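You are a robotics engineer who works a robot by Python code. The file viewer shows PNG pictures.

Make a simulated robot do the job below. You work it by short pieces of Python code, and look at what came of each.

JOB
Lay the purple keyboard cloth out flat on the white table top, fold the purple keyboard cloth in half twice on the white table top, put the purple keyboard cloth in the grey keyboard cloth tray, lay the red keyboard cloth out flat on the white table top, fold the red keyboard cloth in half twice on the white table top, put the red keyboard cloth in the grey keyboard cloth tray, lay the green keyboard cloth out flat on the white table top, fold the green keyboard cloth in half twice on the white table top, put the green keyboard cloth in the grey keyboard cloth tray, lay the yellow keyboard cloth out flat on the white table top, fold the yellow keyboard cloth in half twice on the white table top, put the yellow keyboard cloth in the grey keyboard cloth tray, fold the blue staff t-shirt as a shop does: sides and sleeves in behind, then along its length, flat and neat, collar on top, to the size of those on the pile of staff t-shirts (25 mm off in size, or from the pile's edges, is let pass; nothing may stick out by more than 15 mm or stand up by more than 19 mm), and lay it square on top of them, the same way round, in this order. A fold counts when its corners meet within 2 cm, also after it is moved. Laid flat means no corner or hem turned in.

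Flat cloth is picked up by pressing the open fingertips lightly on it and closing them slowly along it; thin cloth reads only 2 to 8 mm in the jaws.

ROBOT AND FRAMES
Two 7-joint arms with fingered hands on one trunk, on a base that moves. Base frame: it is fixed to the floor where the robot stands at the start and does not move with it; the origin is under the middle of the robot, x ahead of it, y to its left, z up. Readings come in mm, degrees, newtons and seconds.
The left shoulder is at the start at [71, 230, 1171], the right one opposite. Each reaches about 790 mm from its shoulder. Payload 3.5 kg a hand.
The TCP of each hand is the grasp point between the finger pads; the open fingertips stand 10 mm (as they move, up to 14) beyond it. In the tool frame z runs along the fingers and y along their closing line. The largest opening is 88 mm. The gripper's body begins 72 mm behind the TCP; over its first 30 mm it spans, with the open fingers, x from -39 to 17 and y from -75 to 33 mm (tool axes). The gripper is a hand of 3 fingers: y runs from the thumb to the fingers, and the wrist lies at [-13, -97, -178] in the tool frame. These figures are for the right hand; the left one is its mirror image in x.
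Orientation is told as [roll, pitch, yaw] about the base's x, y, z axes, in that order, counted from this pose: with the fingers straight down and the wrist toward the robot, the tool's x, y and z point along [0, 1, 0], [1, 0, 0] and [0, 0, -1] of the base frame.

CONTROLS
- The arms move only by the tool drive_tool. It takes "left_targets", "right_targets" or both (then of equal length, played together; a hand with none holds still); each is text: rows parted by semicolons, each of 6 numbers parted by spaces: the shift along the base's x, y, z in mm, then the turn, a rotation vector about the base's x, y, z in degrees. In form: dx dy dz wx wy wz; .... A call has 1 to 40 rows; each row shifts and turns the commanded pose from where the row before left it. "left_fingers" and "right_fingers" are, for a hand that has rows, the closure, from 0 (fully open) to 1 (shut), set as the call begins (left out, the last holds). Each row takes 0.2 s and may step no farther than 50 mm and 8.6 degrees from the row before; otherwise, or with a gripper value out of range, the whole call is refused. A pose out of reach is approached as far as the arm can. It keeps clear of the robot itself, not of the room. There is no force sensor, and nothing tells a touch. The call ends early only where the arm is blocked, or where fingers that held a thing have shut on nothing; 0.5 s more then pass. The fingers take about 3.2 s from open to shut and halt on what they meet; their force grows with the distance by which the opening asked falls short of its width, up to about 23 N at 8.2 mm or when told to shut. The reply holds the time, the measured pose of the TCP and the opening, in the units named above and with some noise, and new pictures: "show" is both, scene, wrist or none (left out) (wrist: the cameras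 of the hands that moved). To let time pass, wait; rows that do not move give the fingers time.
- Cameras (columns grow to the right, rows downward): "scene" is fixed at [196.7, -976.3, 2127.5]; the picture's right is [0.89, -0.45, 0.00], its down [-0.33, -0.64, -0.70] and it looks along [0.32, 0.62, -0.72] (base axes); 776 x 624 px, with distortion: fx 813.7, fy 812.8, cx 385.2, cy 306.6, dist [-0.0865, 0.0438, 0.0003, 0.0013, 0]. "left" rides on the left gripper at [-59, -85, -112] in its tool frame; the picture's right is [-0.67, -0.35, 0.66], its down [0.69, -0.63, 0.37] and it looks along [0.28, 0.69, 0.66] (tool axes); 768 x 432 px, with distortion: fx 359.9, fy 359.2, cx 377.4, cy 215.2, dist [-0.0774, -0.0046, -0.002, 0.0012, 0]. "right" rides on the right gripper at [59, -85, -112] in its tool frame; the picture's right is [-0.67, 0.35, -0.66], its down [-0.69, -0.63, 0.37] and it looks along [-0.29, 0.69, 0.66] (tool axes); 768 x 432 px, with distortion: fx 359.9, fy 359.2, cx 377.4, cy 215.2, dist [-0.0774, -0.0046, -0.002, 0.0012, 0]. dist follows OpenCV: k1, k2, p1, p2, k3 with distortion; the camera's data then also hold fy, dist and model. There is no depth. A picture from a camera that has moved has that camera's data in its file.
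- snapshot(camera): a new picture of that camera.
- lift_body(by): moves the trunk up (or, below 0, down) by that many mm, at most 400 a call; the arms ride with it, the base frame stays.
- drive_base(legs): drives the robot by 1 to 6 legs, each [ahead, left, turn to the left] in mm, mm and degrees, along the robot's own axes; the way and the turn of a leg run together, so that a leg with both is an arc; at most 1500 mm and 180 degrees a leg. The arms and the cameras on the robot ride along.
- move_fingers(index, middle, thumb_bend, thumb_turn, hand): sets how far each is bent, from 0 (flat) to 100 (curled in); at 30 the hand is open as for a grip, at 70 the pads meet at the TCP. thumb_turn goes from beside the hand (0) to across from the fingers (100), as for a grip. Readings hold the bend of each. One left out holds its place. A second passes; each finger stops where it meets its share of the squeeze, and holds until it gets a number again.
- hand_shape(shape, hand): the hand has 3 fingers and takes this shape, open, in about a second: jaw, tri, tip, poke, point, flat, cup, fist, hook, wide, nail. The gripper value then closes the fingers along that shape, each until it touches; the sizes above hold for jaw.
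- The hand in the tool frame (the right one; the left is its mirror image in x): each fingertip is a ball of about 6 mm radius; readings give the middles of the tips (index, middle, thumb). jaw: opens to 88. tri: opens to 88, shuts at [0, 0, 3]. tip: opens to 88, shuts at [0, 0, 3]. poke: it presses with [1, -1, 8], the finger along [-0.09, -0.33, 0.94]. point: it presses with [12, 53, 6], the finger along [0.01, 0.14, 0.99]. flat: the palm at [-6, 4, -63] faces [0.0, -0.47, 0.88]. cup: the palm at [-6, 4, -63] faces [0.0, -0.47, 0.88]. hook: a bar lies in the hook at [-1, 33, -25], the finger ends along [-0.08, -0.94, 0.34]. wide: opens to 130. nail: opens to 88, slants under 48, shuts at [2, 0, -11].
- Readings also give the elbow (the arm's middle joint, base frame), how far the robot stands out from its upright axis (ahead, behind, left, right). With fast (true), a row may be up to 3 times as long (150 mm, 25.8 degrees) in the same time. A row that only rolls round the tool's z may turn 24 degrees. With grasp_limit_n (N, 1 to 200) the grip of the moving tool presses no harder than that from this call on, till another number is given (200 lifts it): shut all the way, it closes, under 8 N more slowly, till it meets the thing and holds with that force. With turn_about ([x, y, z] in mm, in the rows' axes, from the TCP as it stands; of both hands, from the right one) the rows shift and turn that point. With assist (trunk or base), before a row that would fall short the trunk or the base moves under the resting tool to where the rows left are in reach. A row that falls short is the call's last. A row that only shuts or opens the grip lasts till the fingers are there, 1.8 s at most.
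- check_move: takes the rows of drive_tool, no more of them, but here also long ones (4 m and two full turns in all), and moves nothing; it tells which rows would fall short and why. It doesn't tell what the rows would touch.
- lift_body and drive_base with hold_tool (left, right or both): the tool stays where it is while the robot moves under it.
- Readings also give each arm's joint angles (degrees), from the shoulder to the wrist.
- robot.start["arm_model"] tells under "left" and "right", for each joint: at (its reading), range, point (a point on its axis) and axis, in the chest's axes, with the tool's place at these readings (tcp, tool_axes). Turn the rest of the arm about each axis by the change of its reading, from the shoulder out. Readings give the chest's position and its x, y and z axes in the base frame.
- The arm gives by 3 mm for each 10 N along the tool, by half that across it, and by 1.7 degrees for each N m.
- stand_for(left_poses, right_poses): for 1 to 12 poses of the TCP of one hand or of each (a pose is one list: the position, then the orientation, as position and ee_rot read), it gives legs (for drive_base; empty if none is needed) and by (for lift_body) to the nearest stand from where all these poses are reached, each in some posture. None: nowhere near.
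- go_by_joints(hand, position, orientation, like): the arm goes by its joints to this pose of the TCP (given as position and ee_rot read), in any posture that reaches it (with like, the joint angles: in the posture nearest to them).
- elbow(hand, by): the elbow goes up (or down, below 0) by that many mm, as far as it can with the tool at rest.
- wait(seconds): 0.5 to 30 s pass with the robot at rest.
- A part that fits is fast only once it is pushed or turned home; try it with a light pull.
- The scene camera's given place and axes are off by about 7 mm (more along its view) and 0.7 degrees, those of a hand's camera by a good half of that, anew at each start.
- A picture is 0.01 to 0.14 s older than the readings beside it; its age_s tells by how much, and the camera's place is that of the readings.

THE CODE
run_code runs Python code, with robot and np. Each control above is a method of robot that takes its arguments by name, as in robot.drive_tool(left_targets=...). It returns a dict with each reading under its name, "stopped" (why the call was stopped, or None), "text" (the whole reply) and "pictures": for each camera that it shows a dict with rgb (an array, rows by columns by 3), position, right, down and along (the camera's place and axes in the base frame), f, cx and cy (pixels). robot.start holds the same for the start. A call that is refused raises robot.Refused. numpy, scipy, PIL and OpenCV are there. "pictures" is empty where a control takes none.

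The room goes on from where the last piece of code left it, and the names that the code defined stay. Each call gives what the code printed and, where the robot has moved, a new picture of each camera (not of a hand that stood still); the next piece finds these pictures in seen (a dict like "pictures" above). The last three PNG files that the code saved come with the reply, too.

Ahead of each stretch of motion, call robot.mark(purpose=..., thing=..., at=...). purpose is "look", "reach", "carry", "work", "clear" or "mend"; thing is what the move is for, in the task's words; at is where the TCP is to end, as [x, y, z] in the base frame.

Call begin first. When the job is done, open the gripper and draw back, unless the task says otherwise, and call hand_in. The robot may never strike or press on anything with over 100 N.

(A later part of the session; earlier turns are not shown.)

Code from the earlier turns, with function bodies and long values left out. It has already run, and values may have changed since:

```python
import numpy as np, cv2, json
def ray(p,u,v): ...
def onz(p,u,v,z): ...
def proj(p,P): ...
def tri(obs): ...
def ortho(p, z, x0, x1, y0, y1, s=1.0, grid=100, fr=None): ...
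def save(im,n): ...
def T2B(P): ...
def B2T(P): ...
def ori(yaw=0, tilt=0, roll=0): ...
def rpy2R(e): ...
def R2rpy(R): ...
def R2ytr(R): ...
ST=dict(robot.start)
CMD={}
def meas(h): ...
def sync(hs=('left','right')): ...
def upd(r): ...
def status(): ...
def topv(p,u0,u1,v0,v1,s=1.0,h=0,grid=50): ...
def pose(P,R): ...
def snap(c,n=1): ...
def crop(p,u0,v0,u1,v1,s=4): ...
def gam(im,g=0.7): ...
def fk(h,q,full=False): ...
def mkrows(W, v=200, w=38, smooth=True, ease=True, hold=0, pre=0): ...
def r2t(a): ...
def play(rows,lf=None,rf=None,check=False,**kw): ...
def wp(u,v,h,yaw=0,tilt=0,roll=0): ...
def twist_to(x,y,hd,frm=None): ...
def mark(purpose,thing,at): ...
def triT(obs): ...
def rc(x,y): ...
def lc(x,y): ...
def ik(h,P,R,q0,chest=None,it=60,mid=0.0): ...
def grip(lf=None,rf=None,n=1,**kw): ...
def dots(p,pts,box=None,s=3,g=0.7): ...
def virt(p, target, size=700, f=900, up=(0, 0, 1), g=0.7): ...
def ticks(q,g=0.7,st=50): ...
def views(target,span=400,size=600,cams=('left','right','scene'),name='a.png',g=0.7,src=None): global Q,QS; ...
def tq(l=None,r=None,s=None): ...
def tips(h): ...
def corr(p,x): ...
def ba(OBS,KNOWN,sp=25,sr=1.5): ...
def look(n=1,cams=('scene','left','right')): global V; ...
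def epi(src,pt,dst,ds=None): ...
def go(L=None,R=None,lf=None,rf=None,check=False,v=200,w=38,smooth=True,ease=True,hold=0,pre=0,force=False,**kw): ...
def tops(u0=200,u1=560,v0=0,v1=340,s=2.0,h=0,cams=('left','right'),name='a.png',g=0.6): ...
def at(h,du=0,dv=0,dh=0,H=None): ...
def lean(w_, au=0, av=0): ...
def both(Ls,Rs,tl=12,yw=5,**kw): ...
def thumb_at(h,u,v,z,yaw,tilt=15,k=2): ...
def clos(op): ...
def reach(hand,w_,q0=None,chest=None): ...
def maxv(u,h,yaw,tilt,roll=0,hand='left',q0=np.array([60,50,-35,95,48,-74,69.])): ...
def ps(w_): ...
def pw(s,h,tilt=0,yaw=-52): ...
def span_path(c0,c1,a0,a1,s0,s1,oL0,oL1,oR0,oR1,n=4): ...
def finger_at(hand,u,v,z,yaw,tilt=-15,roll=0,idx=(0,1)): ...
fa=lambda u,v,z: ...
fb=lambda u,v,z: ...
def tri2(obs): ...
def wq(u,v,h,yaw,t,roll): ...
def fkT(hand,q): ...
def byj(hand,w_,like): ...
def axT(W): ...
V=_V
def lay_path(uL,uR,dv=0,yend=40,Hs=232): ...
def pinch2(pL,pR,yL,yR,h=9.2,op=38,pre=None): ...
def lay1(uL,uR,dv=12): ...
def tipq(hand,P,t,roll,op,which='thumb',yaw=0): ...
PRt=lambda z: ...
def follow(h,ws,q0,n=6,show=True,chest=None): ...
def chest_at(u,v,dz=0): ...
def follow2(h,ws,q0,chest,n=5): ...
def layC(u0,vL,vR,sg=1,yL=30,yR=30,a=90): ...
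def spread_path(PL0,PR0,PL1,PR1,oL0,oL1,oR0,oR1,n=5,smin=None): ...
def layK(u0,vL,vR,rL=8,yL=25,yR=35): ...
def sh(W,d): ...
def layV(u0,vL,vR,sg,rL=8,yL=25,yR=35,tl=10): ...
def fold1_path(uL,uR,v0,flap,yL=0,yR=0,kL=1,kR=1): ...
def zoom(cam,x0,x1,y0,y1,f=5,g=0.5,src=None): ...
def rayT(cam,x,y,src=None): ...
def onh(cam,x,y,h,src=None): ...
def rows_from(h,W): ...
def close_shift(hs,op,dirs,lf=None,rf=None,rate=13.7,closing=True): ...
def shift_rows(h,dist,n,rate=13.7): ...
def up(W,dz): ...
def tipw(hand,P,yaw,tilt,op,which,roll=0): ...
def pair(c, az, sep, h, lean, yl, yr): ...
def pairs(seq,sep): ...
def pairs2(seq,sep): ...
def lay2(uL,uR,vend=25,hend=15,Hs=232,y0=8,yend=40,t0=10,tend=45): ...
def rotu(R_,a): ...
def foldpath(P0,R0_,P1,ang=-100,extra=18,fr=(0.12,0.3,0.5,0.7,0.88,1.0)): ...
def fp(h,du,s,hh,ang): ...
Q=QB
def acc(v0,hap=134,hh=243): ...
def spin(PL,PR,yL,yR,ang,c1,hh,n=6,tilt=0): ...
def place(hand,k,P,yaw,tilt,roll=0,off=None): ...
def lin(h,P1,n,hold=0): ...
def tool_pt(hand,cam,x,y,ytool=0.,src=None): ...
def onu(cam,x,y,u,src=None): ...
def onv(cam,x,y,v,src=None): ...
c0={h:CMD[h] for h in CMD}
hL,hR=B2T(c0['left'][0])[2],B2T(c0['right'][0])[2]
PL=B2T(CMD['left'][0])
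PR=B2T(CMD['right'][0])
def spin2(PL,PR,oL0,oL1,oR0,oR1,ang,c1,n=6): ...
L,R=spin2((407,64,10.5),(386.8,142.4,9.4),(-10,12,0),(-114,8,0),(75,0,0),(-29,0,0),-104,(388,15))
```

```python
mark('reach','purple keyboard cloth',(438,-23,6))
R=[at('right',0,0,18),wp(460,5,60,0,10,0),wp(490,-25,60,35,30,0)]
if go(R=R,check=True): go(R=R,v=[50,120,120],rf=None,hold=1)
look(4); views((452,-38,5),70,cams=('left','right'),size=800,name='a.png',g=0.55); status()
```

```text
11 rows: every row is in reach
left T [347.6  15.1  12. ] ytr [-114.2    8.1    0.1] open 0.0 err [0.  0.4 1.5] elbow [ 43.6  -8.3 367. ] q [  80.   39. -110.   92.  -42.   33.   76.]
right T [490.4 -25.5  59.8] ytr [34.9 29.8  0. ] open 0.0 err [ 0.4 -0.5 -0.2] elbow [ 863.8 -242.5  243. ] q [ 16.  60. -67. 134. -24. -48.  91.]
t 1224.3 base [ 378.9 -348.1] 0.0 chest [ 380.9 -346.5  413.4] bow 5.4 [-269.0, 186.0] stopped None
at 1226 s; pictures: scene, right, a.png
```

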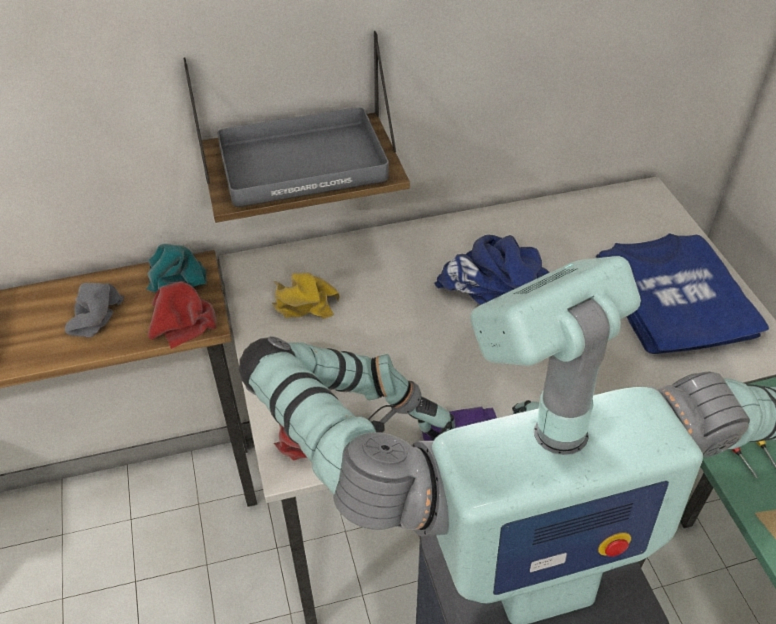

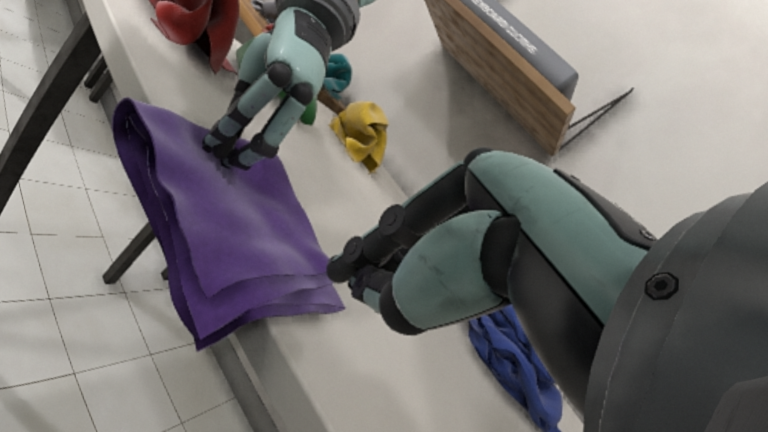

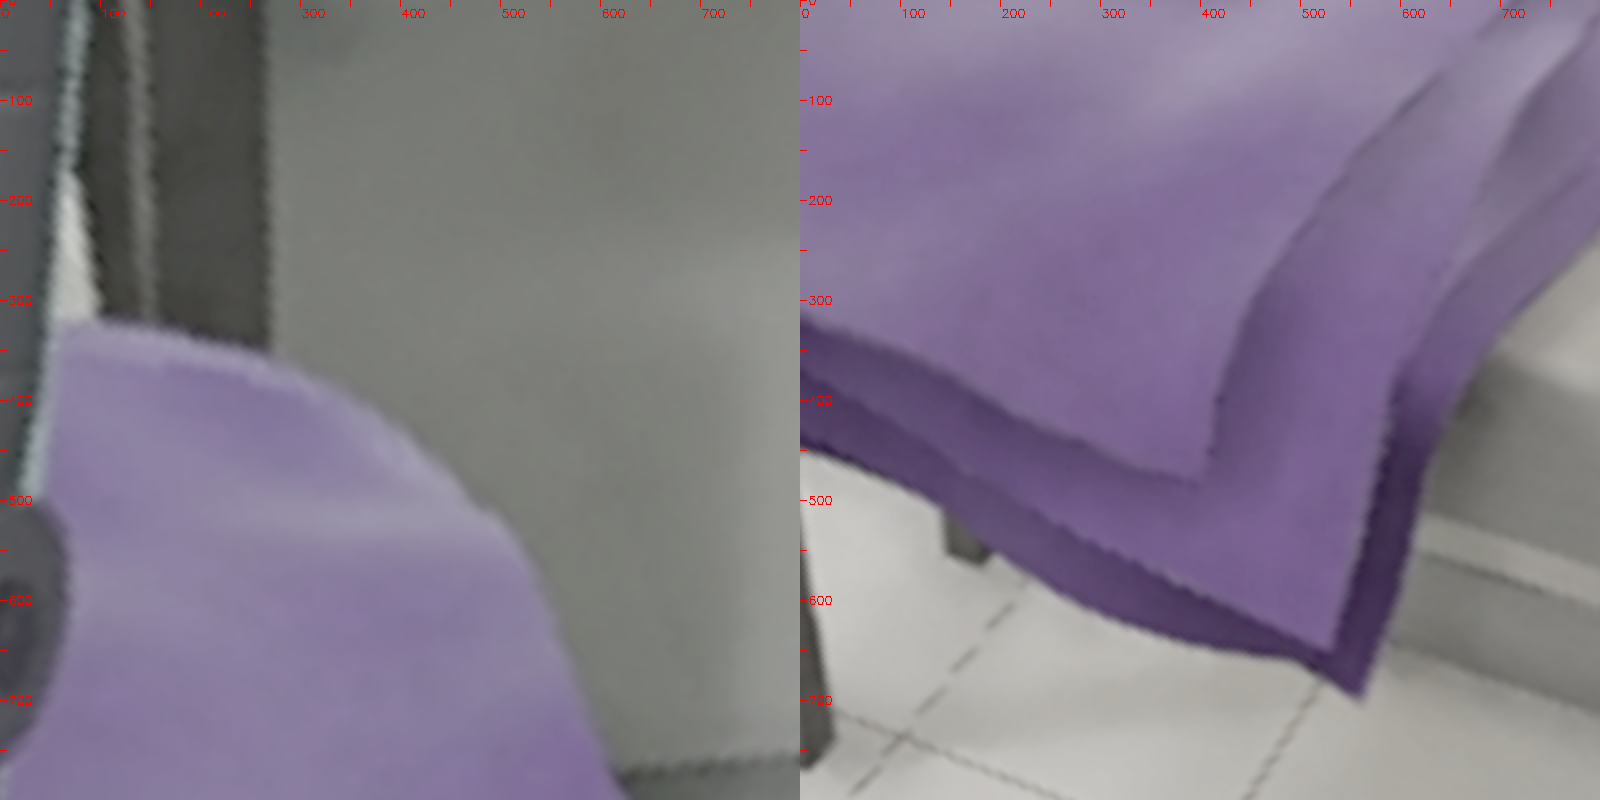

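```python
status()
import inspect
```

```text
left T [347.6  15.1  12. ] ytr [-114.2    8.1    0.1] open 0.0 err [0.  0.4 1.5] elbow [ 43.6  -8.3 367. ] q [  80.   39. -110.   92.  -42.   33.   76.]
right T [490.4 -25.5  59.8] ytr [34.9 29.8  0. ] open 0.0 err [ 0.4 -0.5 -0.2] elbow [ 863.8 -242.5  243. ] q [ 16.  60. -67. 134. -24. -48.  91.]
t 1224.3 base [ 378.9 -348.1] 0.0 chest [ 380.9 -346.5  413.4] bow 5.4 [-269.0, 186.0] stopped None
at 1226 s; pictures: none, as the robot has not moved
```

```python
look(2)
views((400,10,5),300,600,name='a.png')
save(V['scene']['rgb'],'b.png')
```

```text
at 1229 s; pictures: a.png, b.png
```

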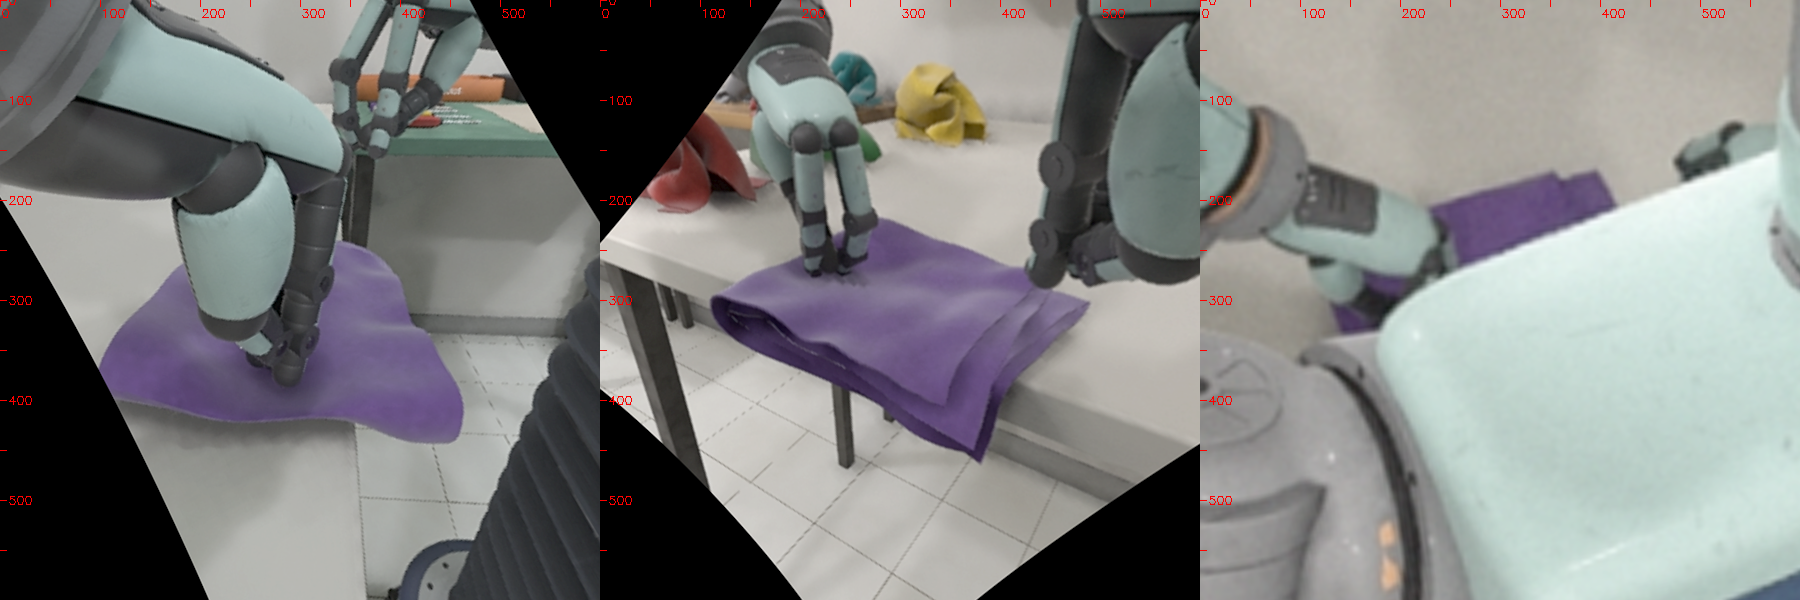

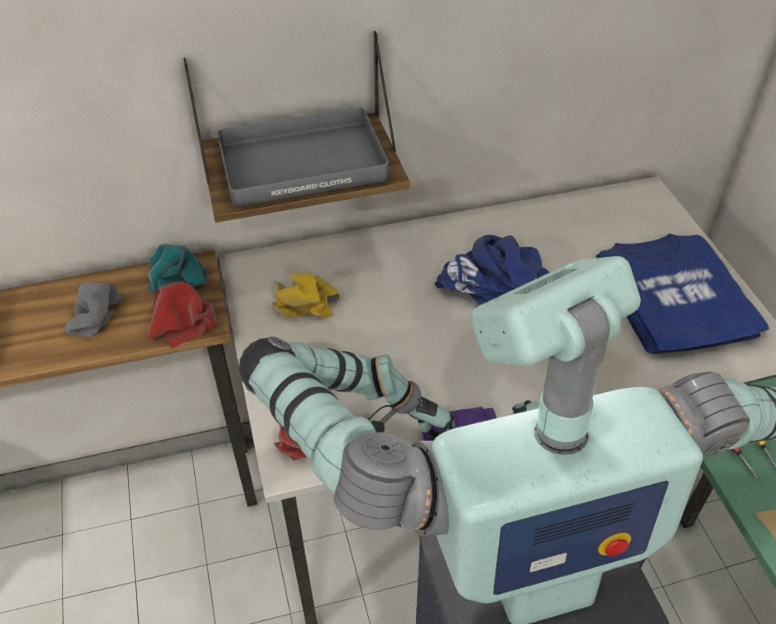

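```python
views((455,20,5),170,800,cams=('right','scene'),name='a.png')
```

```text
at 1229 s; pictures: a.png
```

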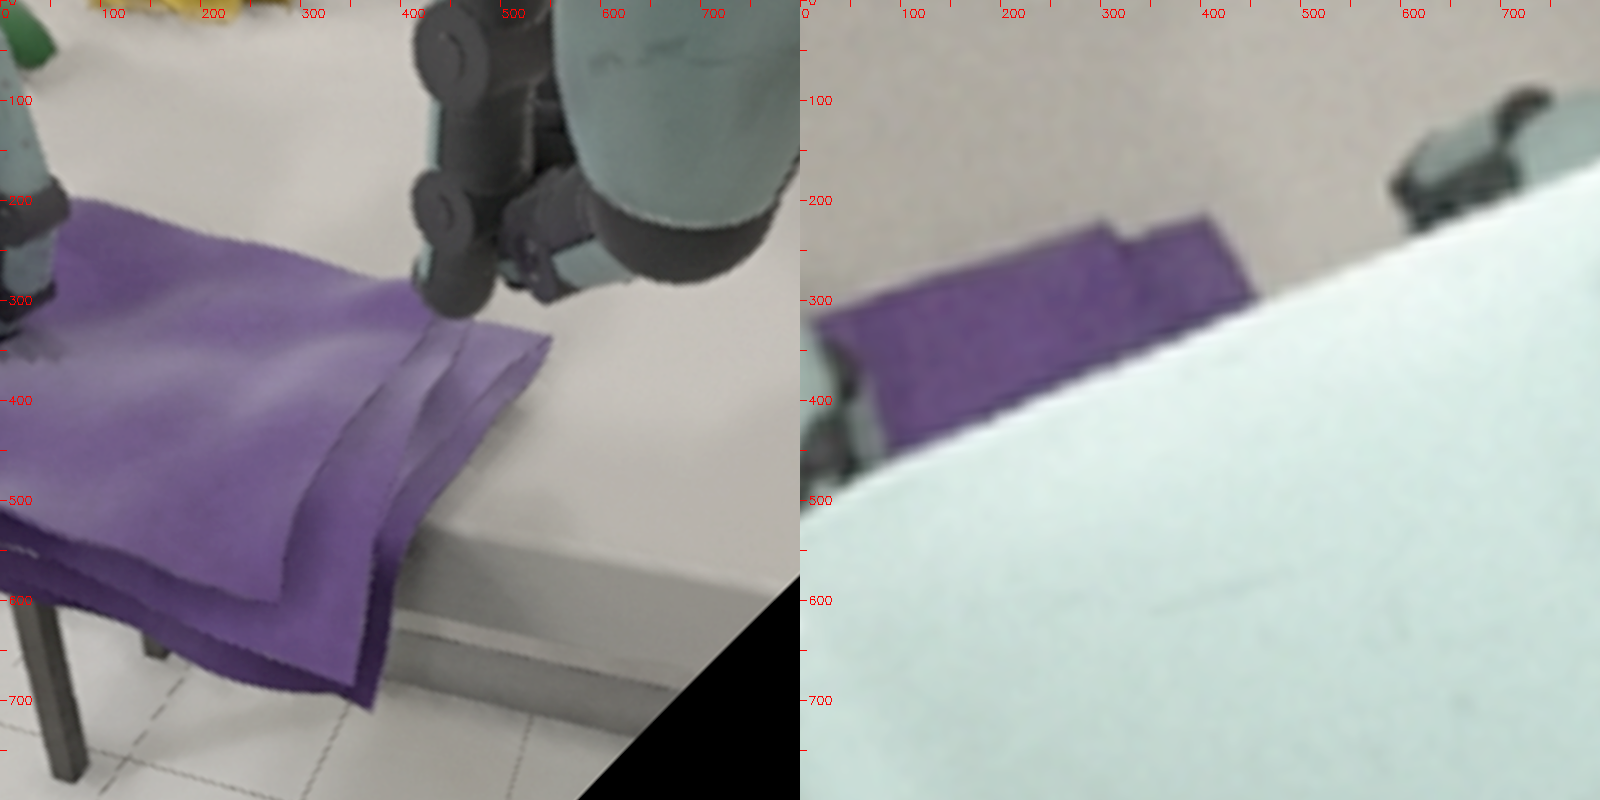

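```python
print('far bottom',tq(r=(552,338),s=(408,214)))
for h in (4,8,12,16): print('far top',h,onh('scene',303,220,h,Q).round(1), 'bottom',onh('scene',408,214,h-4,Q).round(1))
for nm,p in dict(L4=(280,602),L3=(353,685),L1=(372,710)).items():
    print(nm,[onh('right',*p,h,Q).round(0) for h in (5,0,-5,-10,-15,-20)])
print(B2T(V['right']['position']))
```

```text
far bottom (array([479.5,  64. ,   3.1]), [0.5, 0.5])
far top 4 [458.8  72.8   4. ] bottom [481.1  66.4   0. ]
far top 8 [457.5  70.1   8. ] bottom [479.7  63.7   4. ]
far top 12 [456.2  67.4  12. ] bottom [478.3  61.1   8. ]
far top 16 [454.8  64.7  16. ] bottom [476.9  58.4  12. ]
L4 [array([457., -48.,   5.]), array([455., -42.,   0.]), array([452., -37.,  -5.]), array([449., -32., -10.]), array([447., -26., -15.]), array([444., -21., -20.])]
L3 [array([475., -61.,   5.]), array([473., -56.,   0.]), array([471., -52.,  -5.]), array([469., -47., -10.]), array([467., -42., -15.]), array([465., -38., -20.])]
L1 [array([479., -65.,   5.]), array([477., -60.,   0.]), array([476., -56.,  -5.]), array([474., -51., -10.]), array([472., -47., -15.]), array([470., -42., -20.])]
[ 516.8 -166.4  117.6]
at 1229 s; pictures: none, as the robot has not moved
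```

```python
Qa=dict(Q); Va=V
go(R=[wp(512,-28,30,40,45),wp(512,-26,10,40,58)],check=True)
go(R=[wp(512,-28,30,40,45),wp(512,-26,10,40,58),wp(480,-18,-7,40,60),wp(445,-16.5,-7,40,60),wp(445,-23,5,40,60)],check=True)
```

```text
5 rows: every row is in reach
7 rows: every row is in reach
at 1231 s; pictures: scene
```

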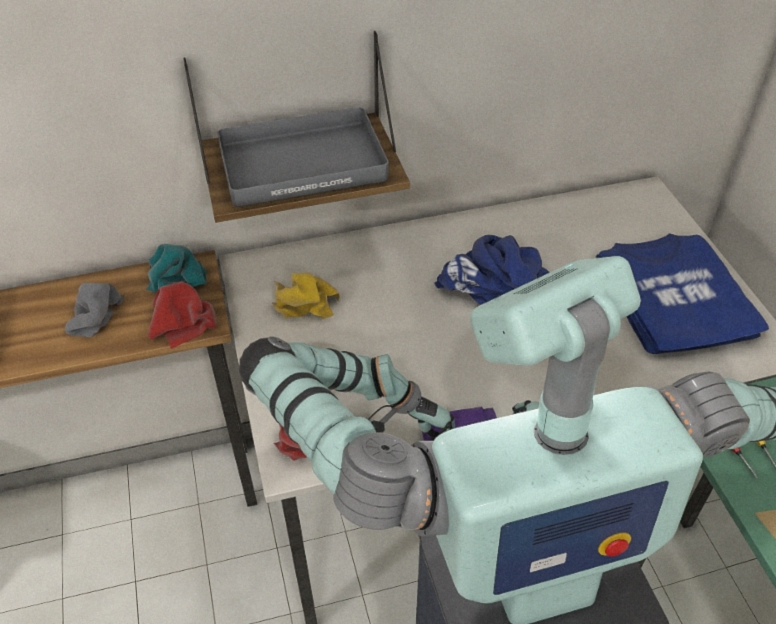

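```python
mark('reach','purple keyboard cloth',(515,-26,8))
go(R=[wp(510,-28,40,38,42),wp(515,-26,8,40,60)],rf=clos(50),v=80,w=22,hold=2)
status(); look(2)
views((455,-30,0),150,800,cams=('right','left'),name='a.png')
```

```text
left T [347.5  15.2  12. ] ytr [-114.2    8.1    0.1] open 0.0 err [0.  0.5 1.5] elbow [ 42.6  -8.5 367. ] q [  80.   39. -110.   92.  -42.   33.   76.]
right T [515.1 -26.3   8.2] ytr [39.6 59.9  0.3] open 52.2 err [ 0.1 -0.3  0.2] elbow [ 840.5 -287.2  203. ] q [   6.   52.  -66.  101. -111.  -55.  170.]
t 1233.8 base [ 378.9 -348.1] 0.0 chest [ 380.8 -346.5  412.6] bow 5.4 [-269.0, 186.0] stopped None
at 1235 s; pictures: scene, right, a.png
```

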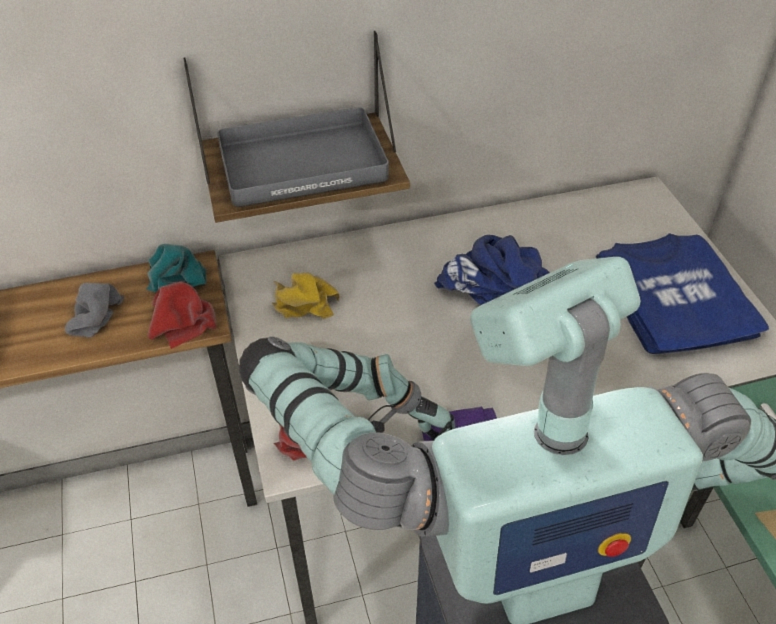

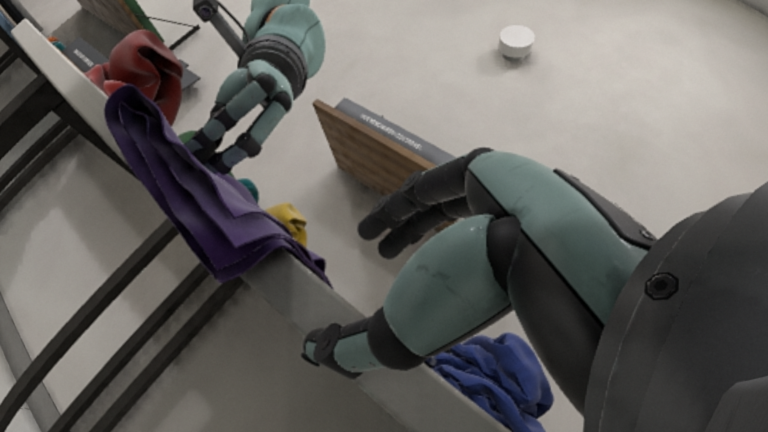

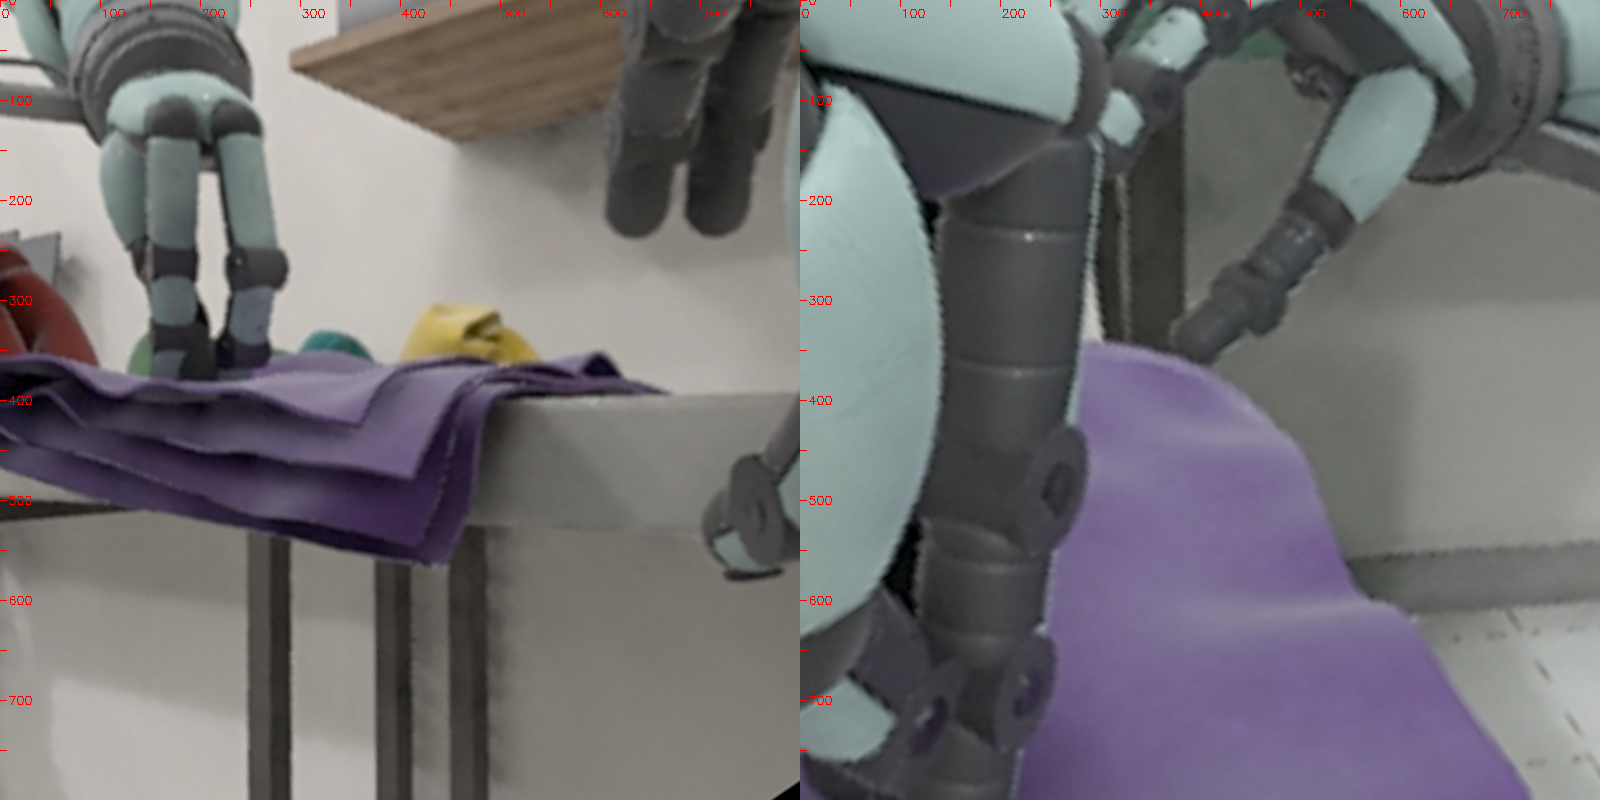

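```python
for nm,a,b in [('L4',(280,602),(360,425)),('L3',(353,685),(415,477)),('L1',(372,710),(447,566)),('L2',(372,710),(425,555)),('farbottom',(552,338),(670,393))]:
    print(nm,triT([(Qa['right'],*a),(Q['right'],*b)]))
print(B2T(V['right']['position']))
print(onh('right',600,352,12,Q))
print(triT([(Qa['scene'],303,220),(Q['right'],602,354)]))
tips('right')
```

```text
L4 (array([451.9, -37.6,  -4.7]), [0.3, 0.3])
L3 (array([467.8, -43.3, -13.7]), [0.2, 0.2])
L1 (array([467.4, -33.1, -29.7]), [0.2, 0.2])
L2 (array([467.2, -36.9, -27. ]), [1.4, 1.4])
farbottom (array([477.5,  56.3,   5. ]), [3.0, 3.0])
[ 561.  -173.3   -7. ]
[471.1  23.1  12. ]
(array([453.9,  64.1,  15.9]), [1.0, 1.0])
at 1235 s; pictures: none, as the robot has not moved
```

```python
Qb=dict(Q)
views((350,-35,0),130,700,cams=('right',),name='a.png'); Qc=dict(Q)
views((350,-35,0),130,700,cams=('right','left'),name='b.png',src=Va); Qd=dict(Q)
```

```text
at 1235 s; pictures: a.png, b.png
```

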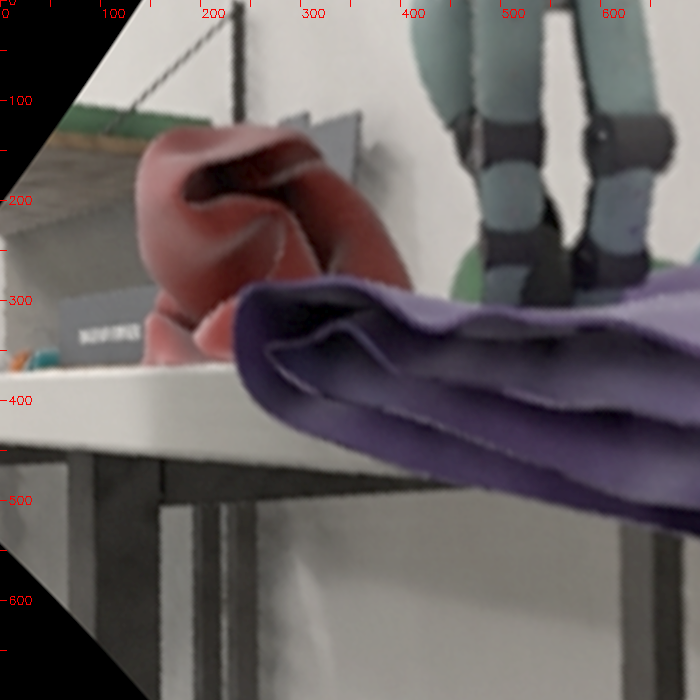

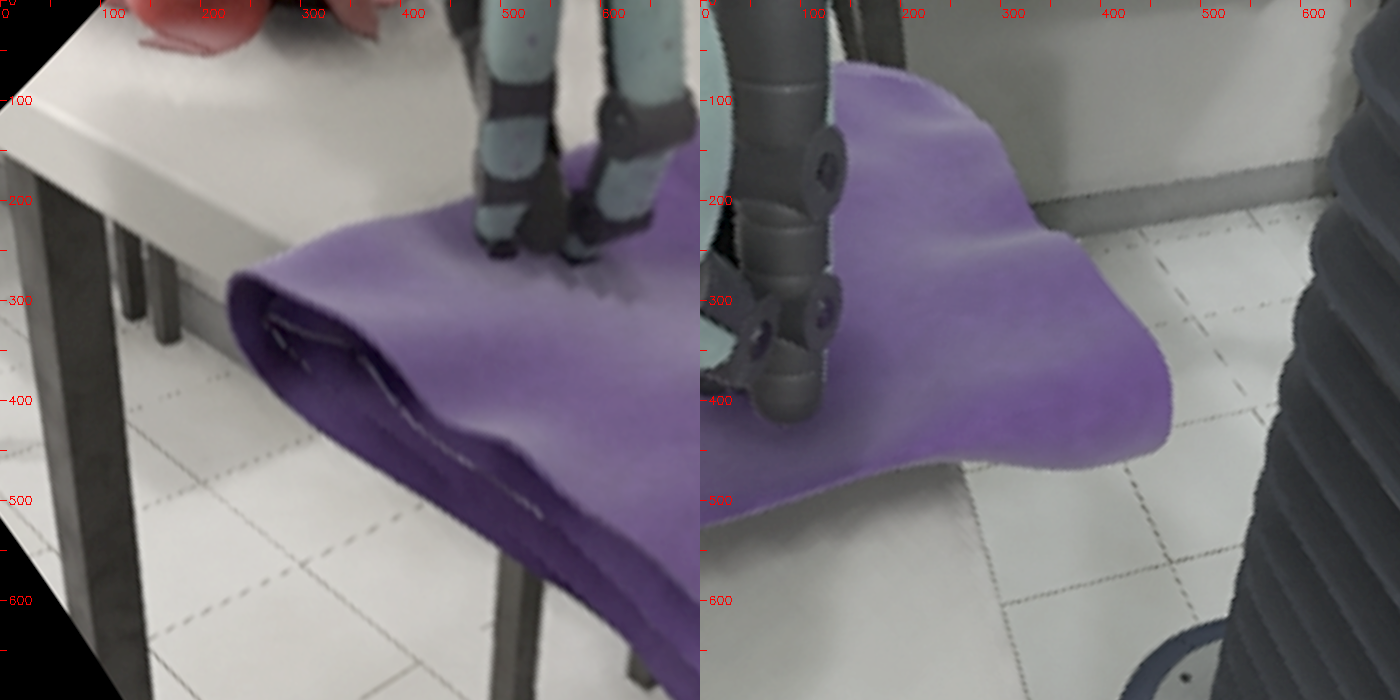

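```python
mark('mend','purple keyboard cloth',(473,50,12))
go(R=[wp(518,-30,35,38,48),wp(505,20,55,25,22,15)],v=110,w=30)
upd(robot.hand_shape(shape='poke',hand='right'))
print(ST['right_fingertips'])
P=place('right',0,(473,50,24),20,15,22)
go(R=P,v=80,w=25,hold=2)
status(); tips('right'); look(2)
views((455,45,8),130,700,cams=('right','left','scene'),name='a.png')
```

```text
[[1.4, 6.8, 3.2], [-7.4, -2.0, -36.3], [10.4, 2.3, -32.2]]
left T [347.4  15.2  11.9] ytr [-114.2    8.1    0.1] open 0.0 err [-0.1  0.5  1.4] elbow [ 42.6  -8.5 367. ] q [  80.   40. -110.   92.  -42.   33.   76.]
right T [477.4  43.6  24.5] ytr [19.9 14.8 22. ] open 0.0 err [-0.4 -0.4 -0.1] elbow [ 843.2 -168.1  255. ] q [ 33.  57. -70. 118.   4. -37.  98.]
t 1240.4 base [ 378.9 -348.1] 0.0 chest [ 380.7 -345.7  412.6] bow 5.5 [-269.0, 186.0] stopped None
at 1241 s; pictures: scene, right
```

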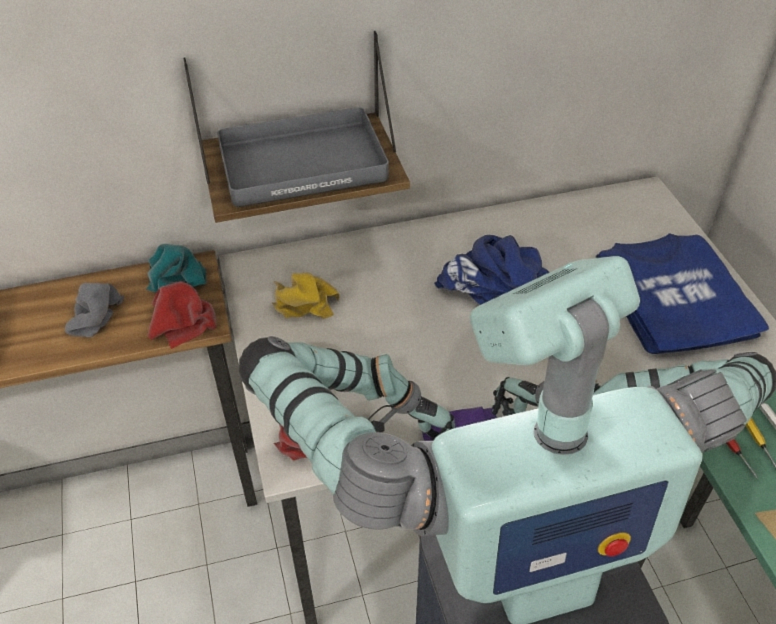

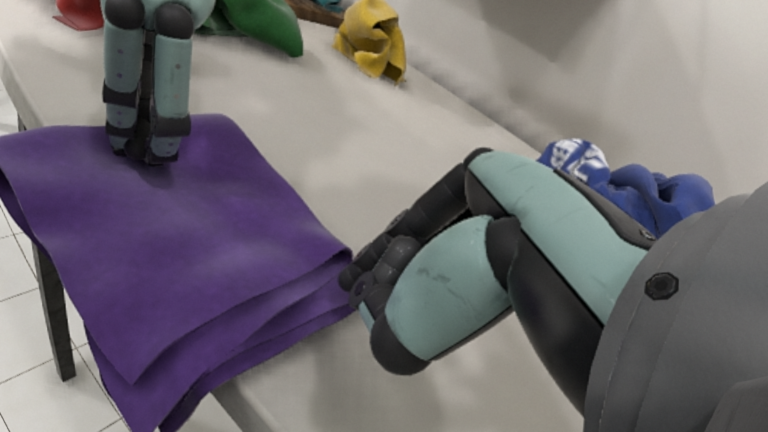

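```python
views((455,45,8),130,700,cams=('right','left','scene'),name='c.png')
print(tips('right'))
```

```text
[[474.1  43.9  23.2]
 [502.4  40.2  56.5]
 [488.8  36.5  57.4]]
at 1241 s; pictures: none, as the robot has not moved
```

```python
import os; print(os.getcwd(), [(f,os.path.getmtime(f),os.path.getsize(f)) for f in os.listdir('.') if f.endswith('.png')][:20])
```

```text
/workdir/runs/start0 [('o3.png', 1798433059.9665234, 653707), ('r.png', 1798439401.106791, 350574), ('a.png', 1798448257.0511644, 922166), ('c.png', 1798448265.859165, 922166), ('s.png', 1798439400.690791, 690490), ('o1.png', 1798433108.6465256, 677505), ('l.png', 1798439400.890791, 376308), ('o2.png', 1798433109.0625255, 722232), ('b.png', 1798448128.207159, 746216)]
at 1241 s; pictures: none, as the robot has not moved
```

View /workdir/runs/start0/c.png

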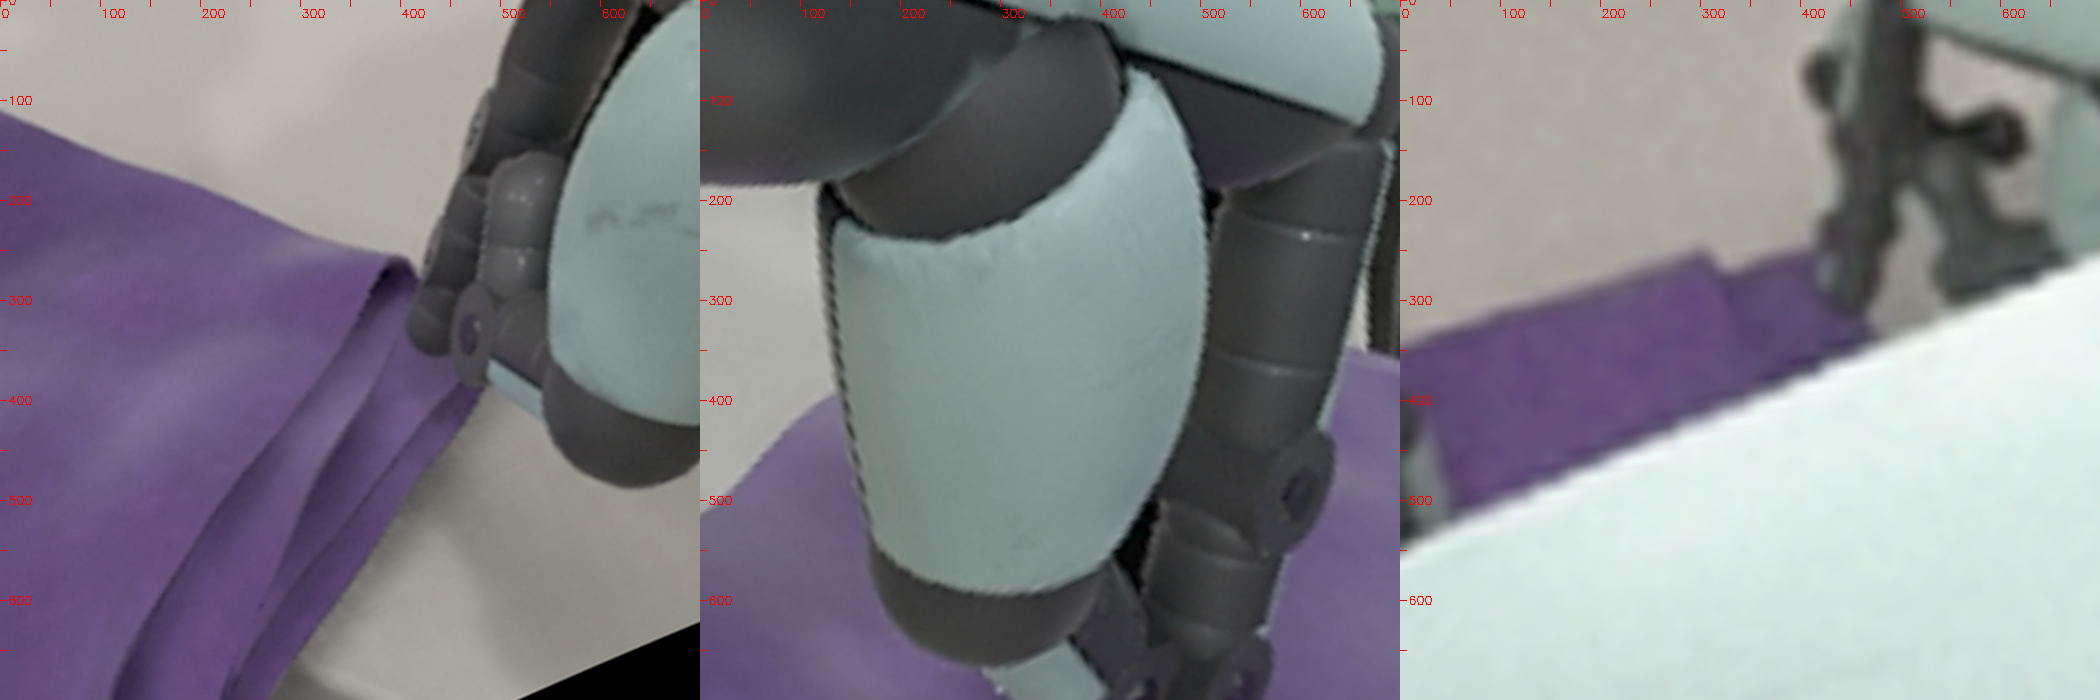

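```python
for p,hh in [((440,410),5),((470,387),5),((478,400),2),((392,258),15),((400,340),7),((350,325),11)]: print(p,onh('right',*p,hh,Q).round(1))
print(ST['right_fingertips'])
go(R=[place('right',0,(472,51,13),20,15,22),place('right',0,(472,51,6.3),20,15,22)],v=30,hold=2)
print(tips('right'))
go(L=[at('left',H=30),wp(385,40,32,-100,8),wp(408,50,22,-90,5)],v=70,hold=2)
status(); print(tips('left')); look(2)
views((430,45,8),160,600,cams=('right','left','scene'),name='a.png')
```

```text
(440, 410) [474.7  40.3   5. ]
(470, 387) [477.7  47.9   5. ]
(478, 400) [479.5  48.2   2. ]
(392, 258) [454.8  65.4  15. ]
(400, 340) [462.1  52.3   7. ]
(350, 325) [453.5  48.3  11. ]
[[2.2, 1.0, 2.6], [-8.0, -3.2, -39.8], [5.2, -1.9, -35.1]]
[[472.1  50.9   7.7]
 [500.4  47.1  41. ]
 [486.8  43.3  41.9]]
left T [408.   50.7  22.1] ytr [-90.    5.   -0.1] open 0.0 err [-0.   0.7  0.1] elbow [104.8  11.7 402. ] q [  90.   30. -119.   93.  -28.    5.  107.]
right T [475.4  50.9   9. ] ytr [19.9 14.9 22. ] open 0.0 err [0.1 0.2 1.4] elbow [ 835.5 -165.6  248. ] q [ 33.  54. -70. 114.   2. -35.  99.]
t 1247.3 base [ 378.9 -348.1] 0.0 chest [ 380.8 -345.9  413.4] bow 5.4 [-269.0, 186.0] stopped None
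[[406.6  43.1  19.8]
 [409.9  59.5  17.9]
 [407.1  52.3  22.3]]
at 1247 s; pictures: scene, right, left, a.png
```

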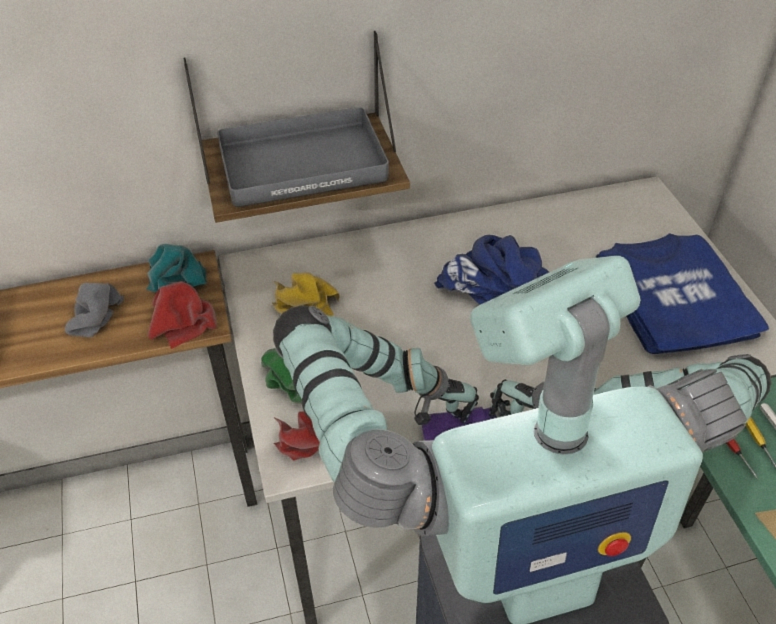

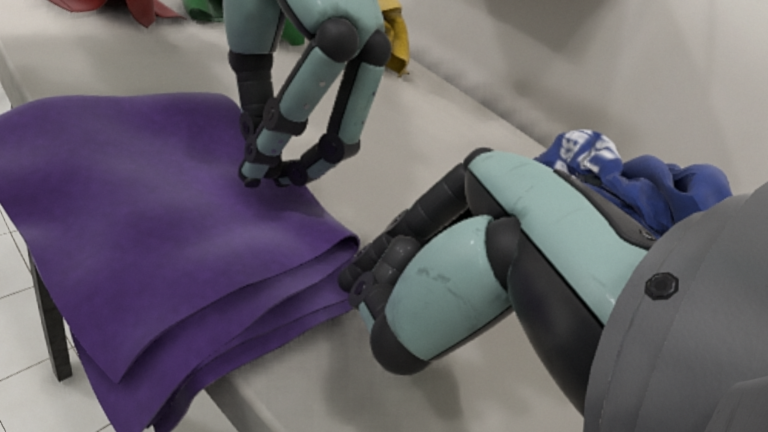

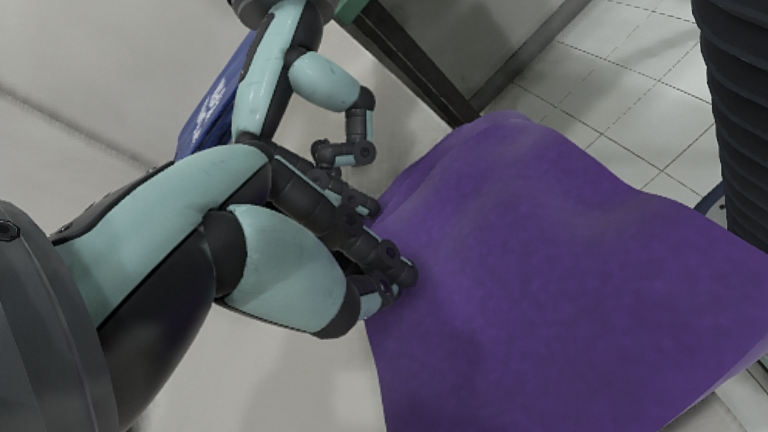

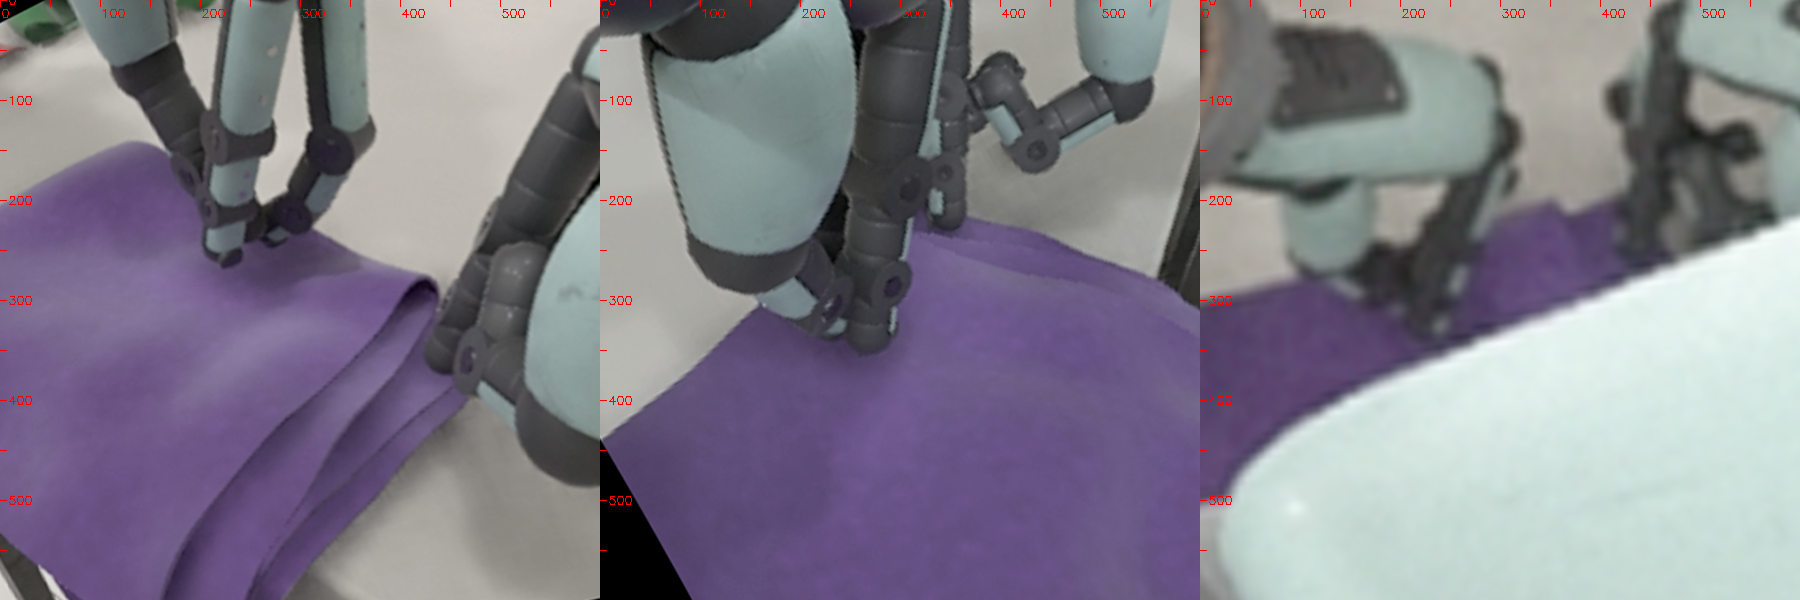

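```python
mark('mend','purple keyboard cloth',(420,49,15.5))
play({'left':np.vstack([lin('left',(408,49,15.5),3,1)])})
play({'left':lin('left',(420,49,15.5),6,2)})
status(); print(tips('left')); look(2)
views((430,25,8),200,600,cams=('right','left','scene'),name='a.png')
```

```text
left T [420.4  49.4  15.3] ytr [-90.1   4.9  -0.1] open 0.0 err [ 0.4  0.4 -0.2] elbow [117.   12.2 395. ] q [  90.   27. -119.   91.  -28.    5.  107.]
right T [475.7  50.7   8.7] ytr [19.9 14.9 22. ] open 0.0 err [0.4 0.  1.1] elbow [ 835.5 -165.6  248. ] q [ 33.  54. -70. 114.   2. -35.  99.]
t 1250.7 base [ 378.9 -348.1] 0.0 chest [ 381.1 -346.   413.4] bow 5.4 [-269.0, 186.0] stopped None
[[411.9  45.1  14.9]
 [423.9  59.8  10.3]
 [423.3  53.   16.9]]
at 1252 s; pictures: scene, left, a.png
```

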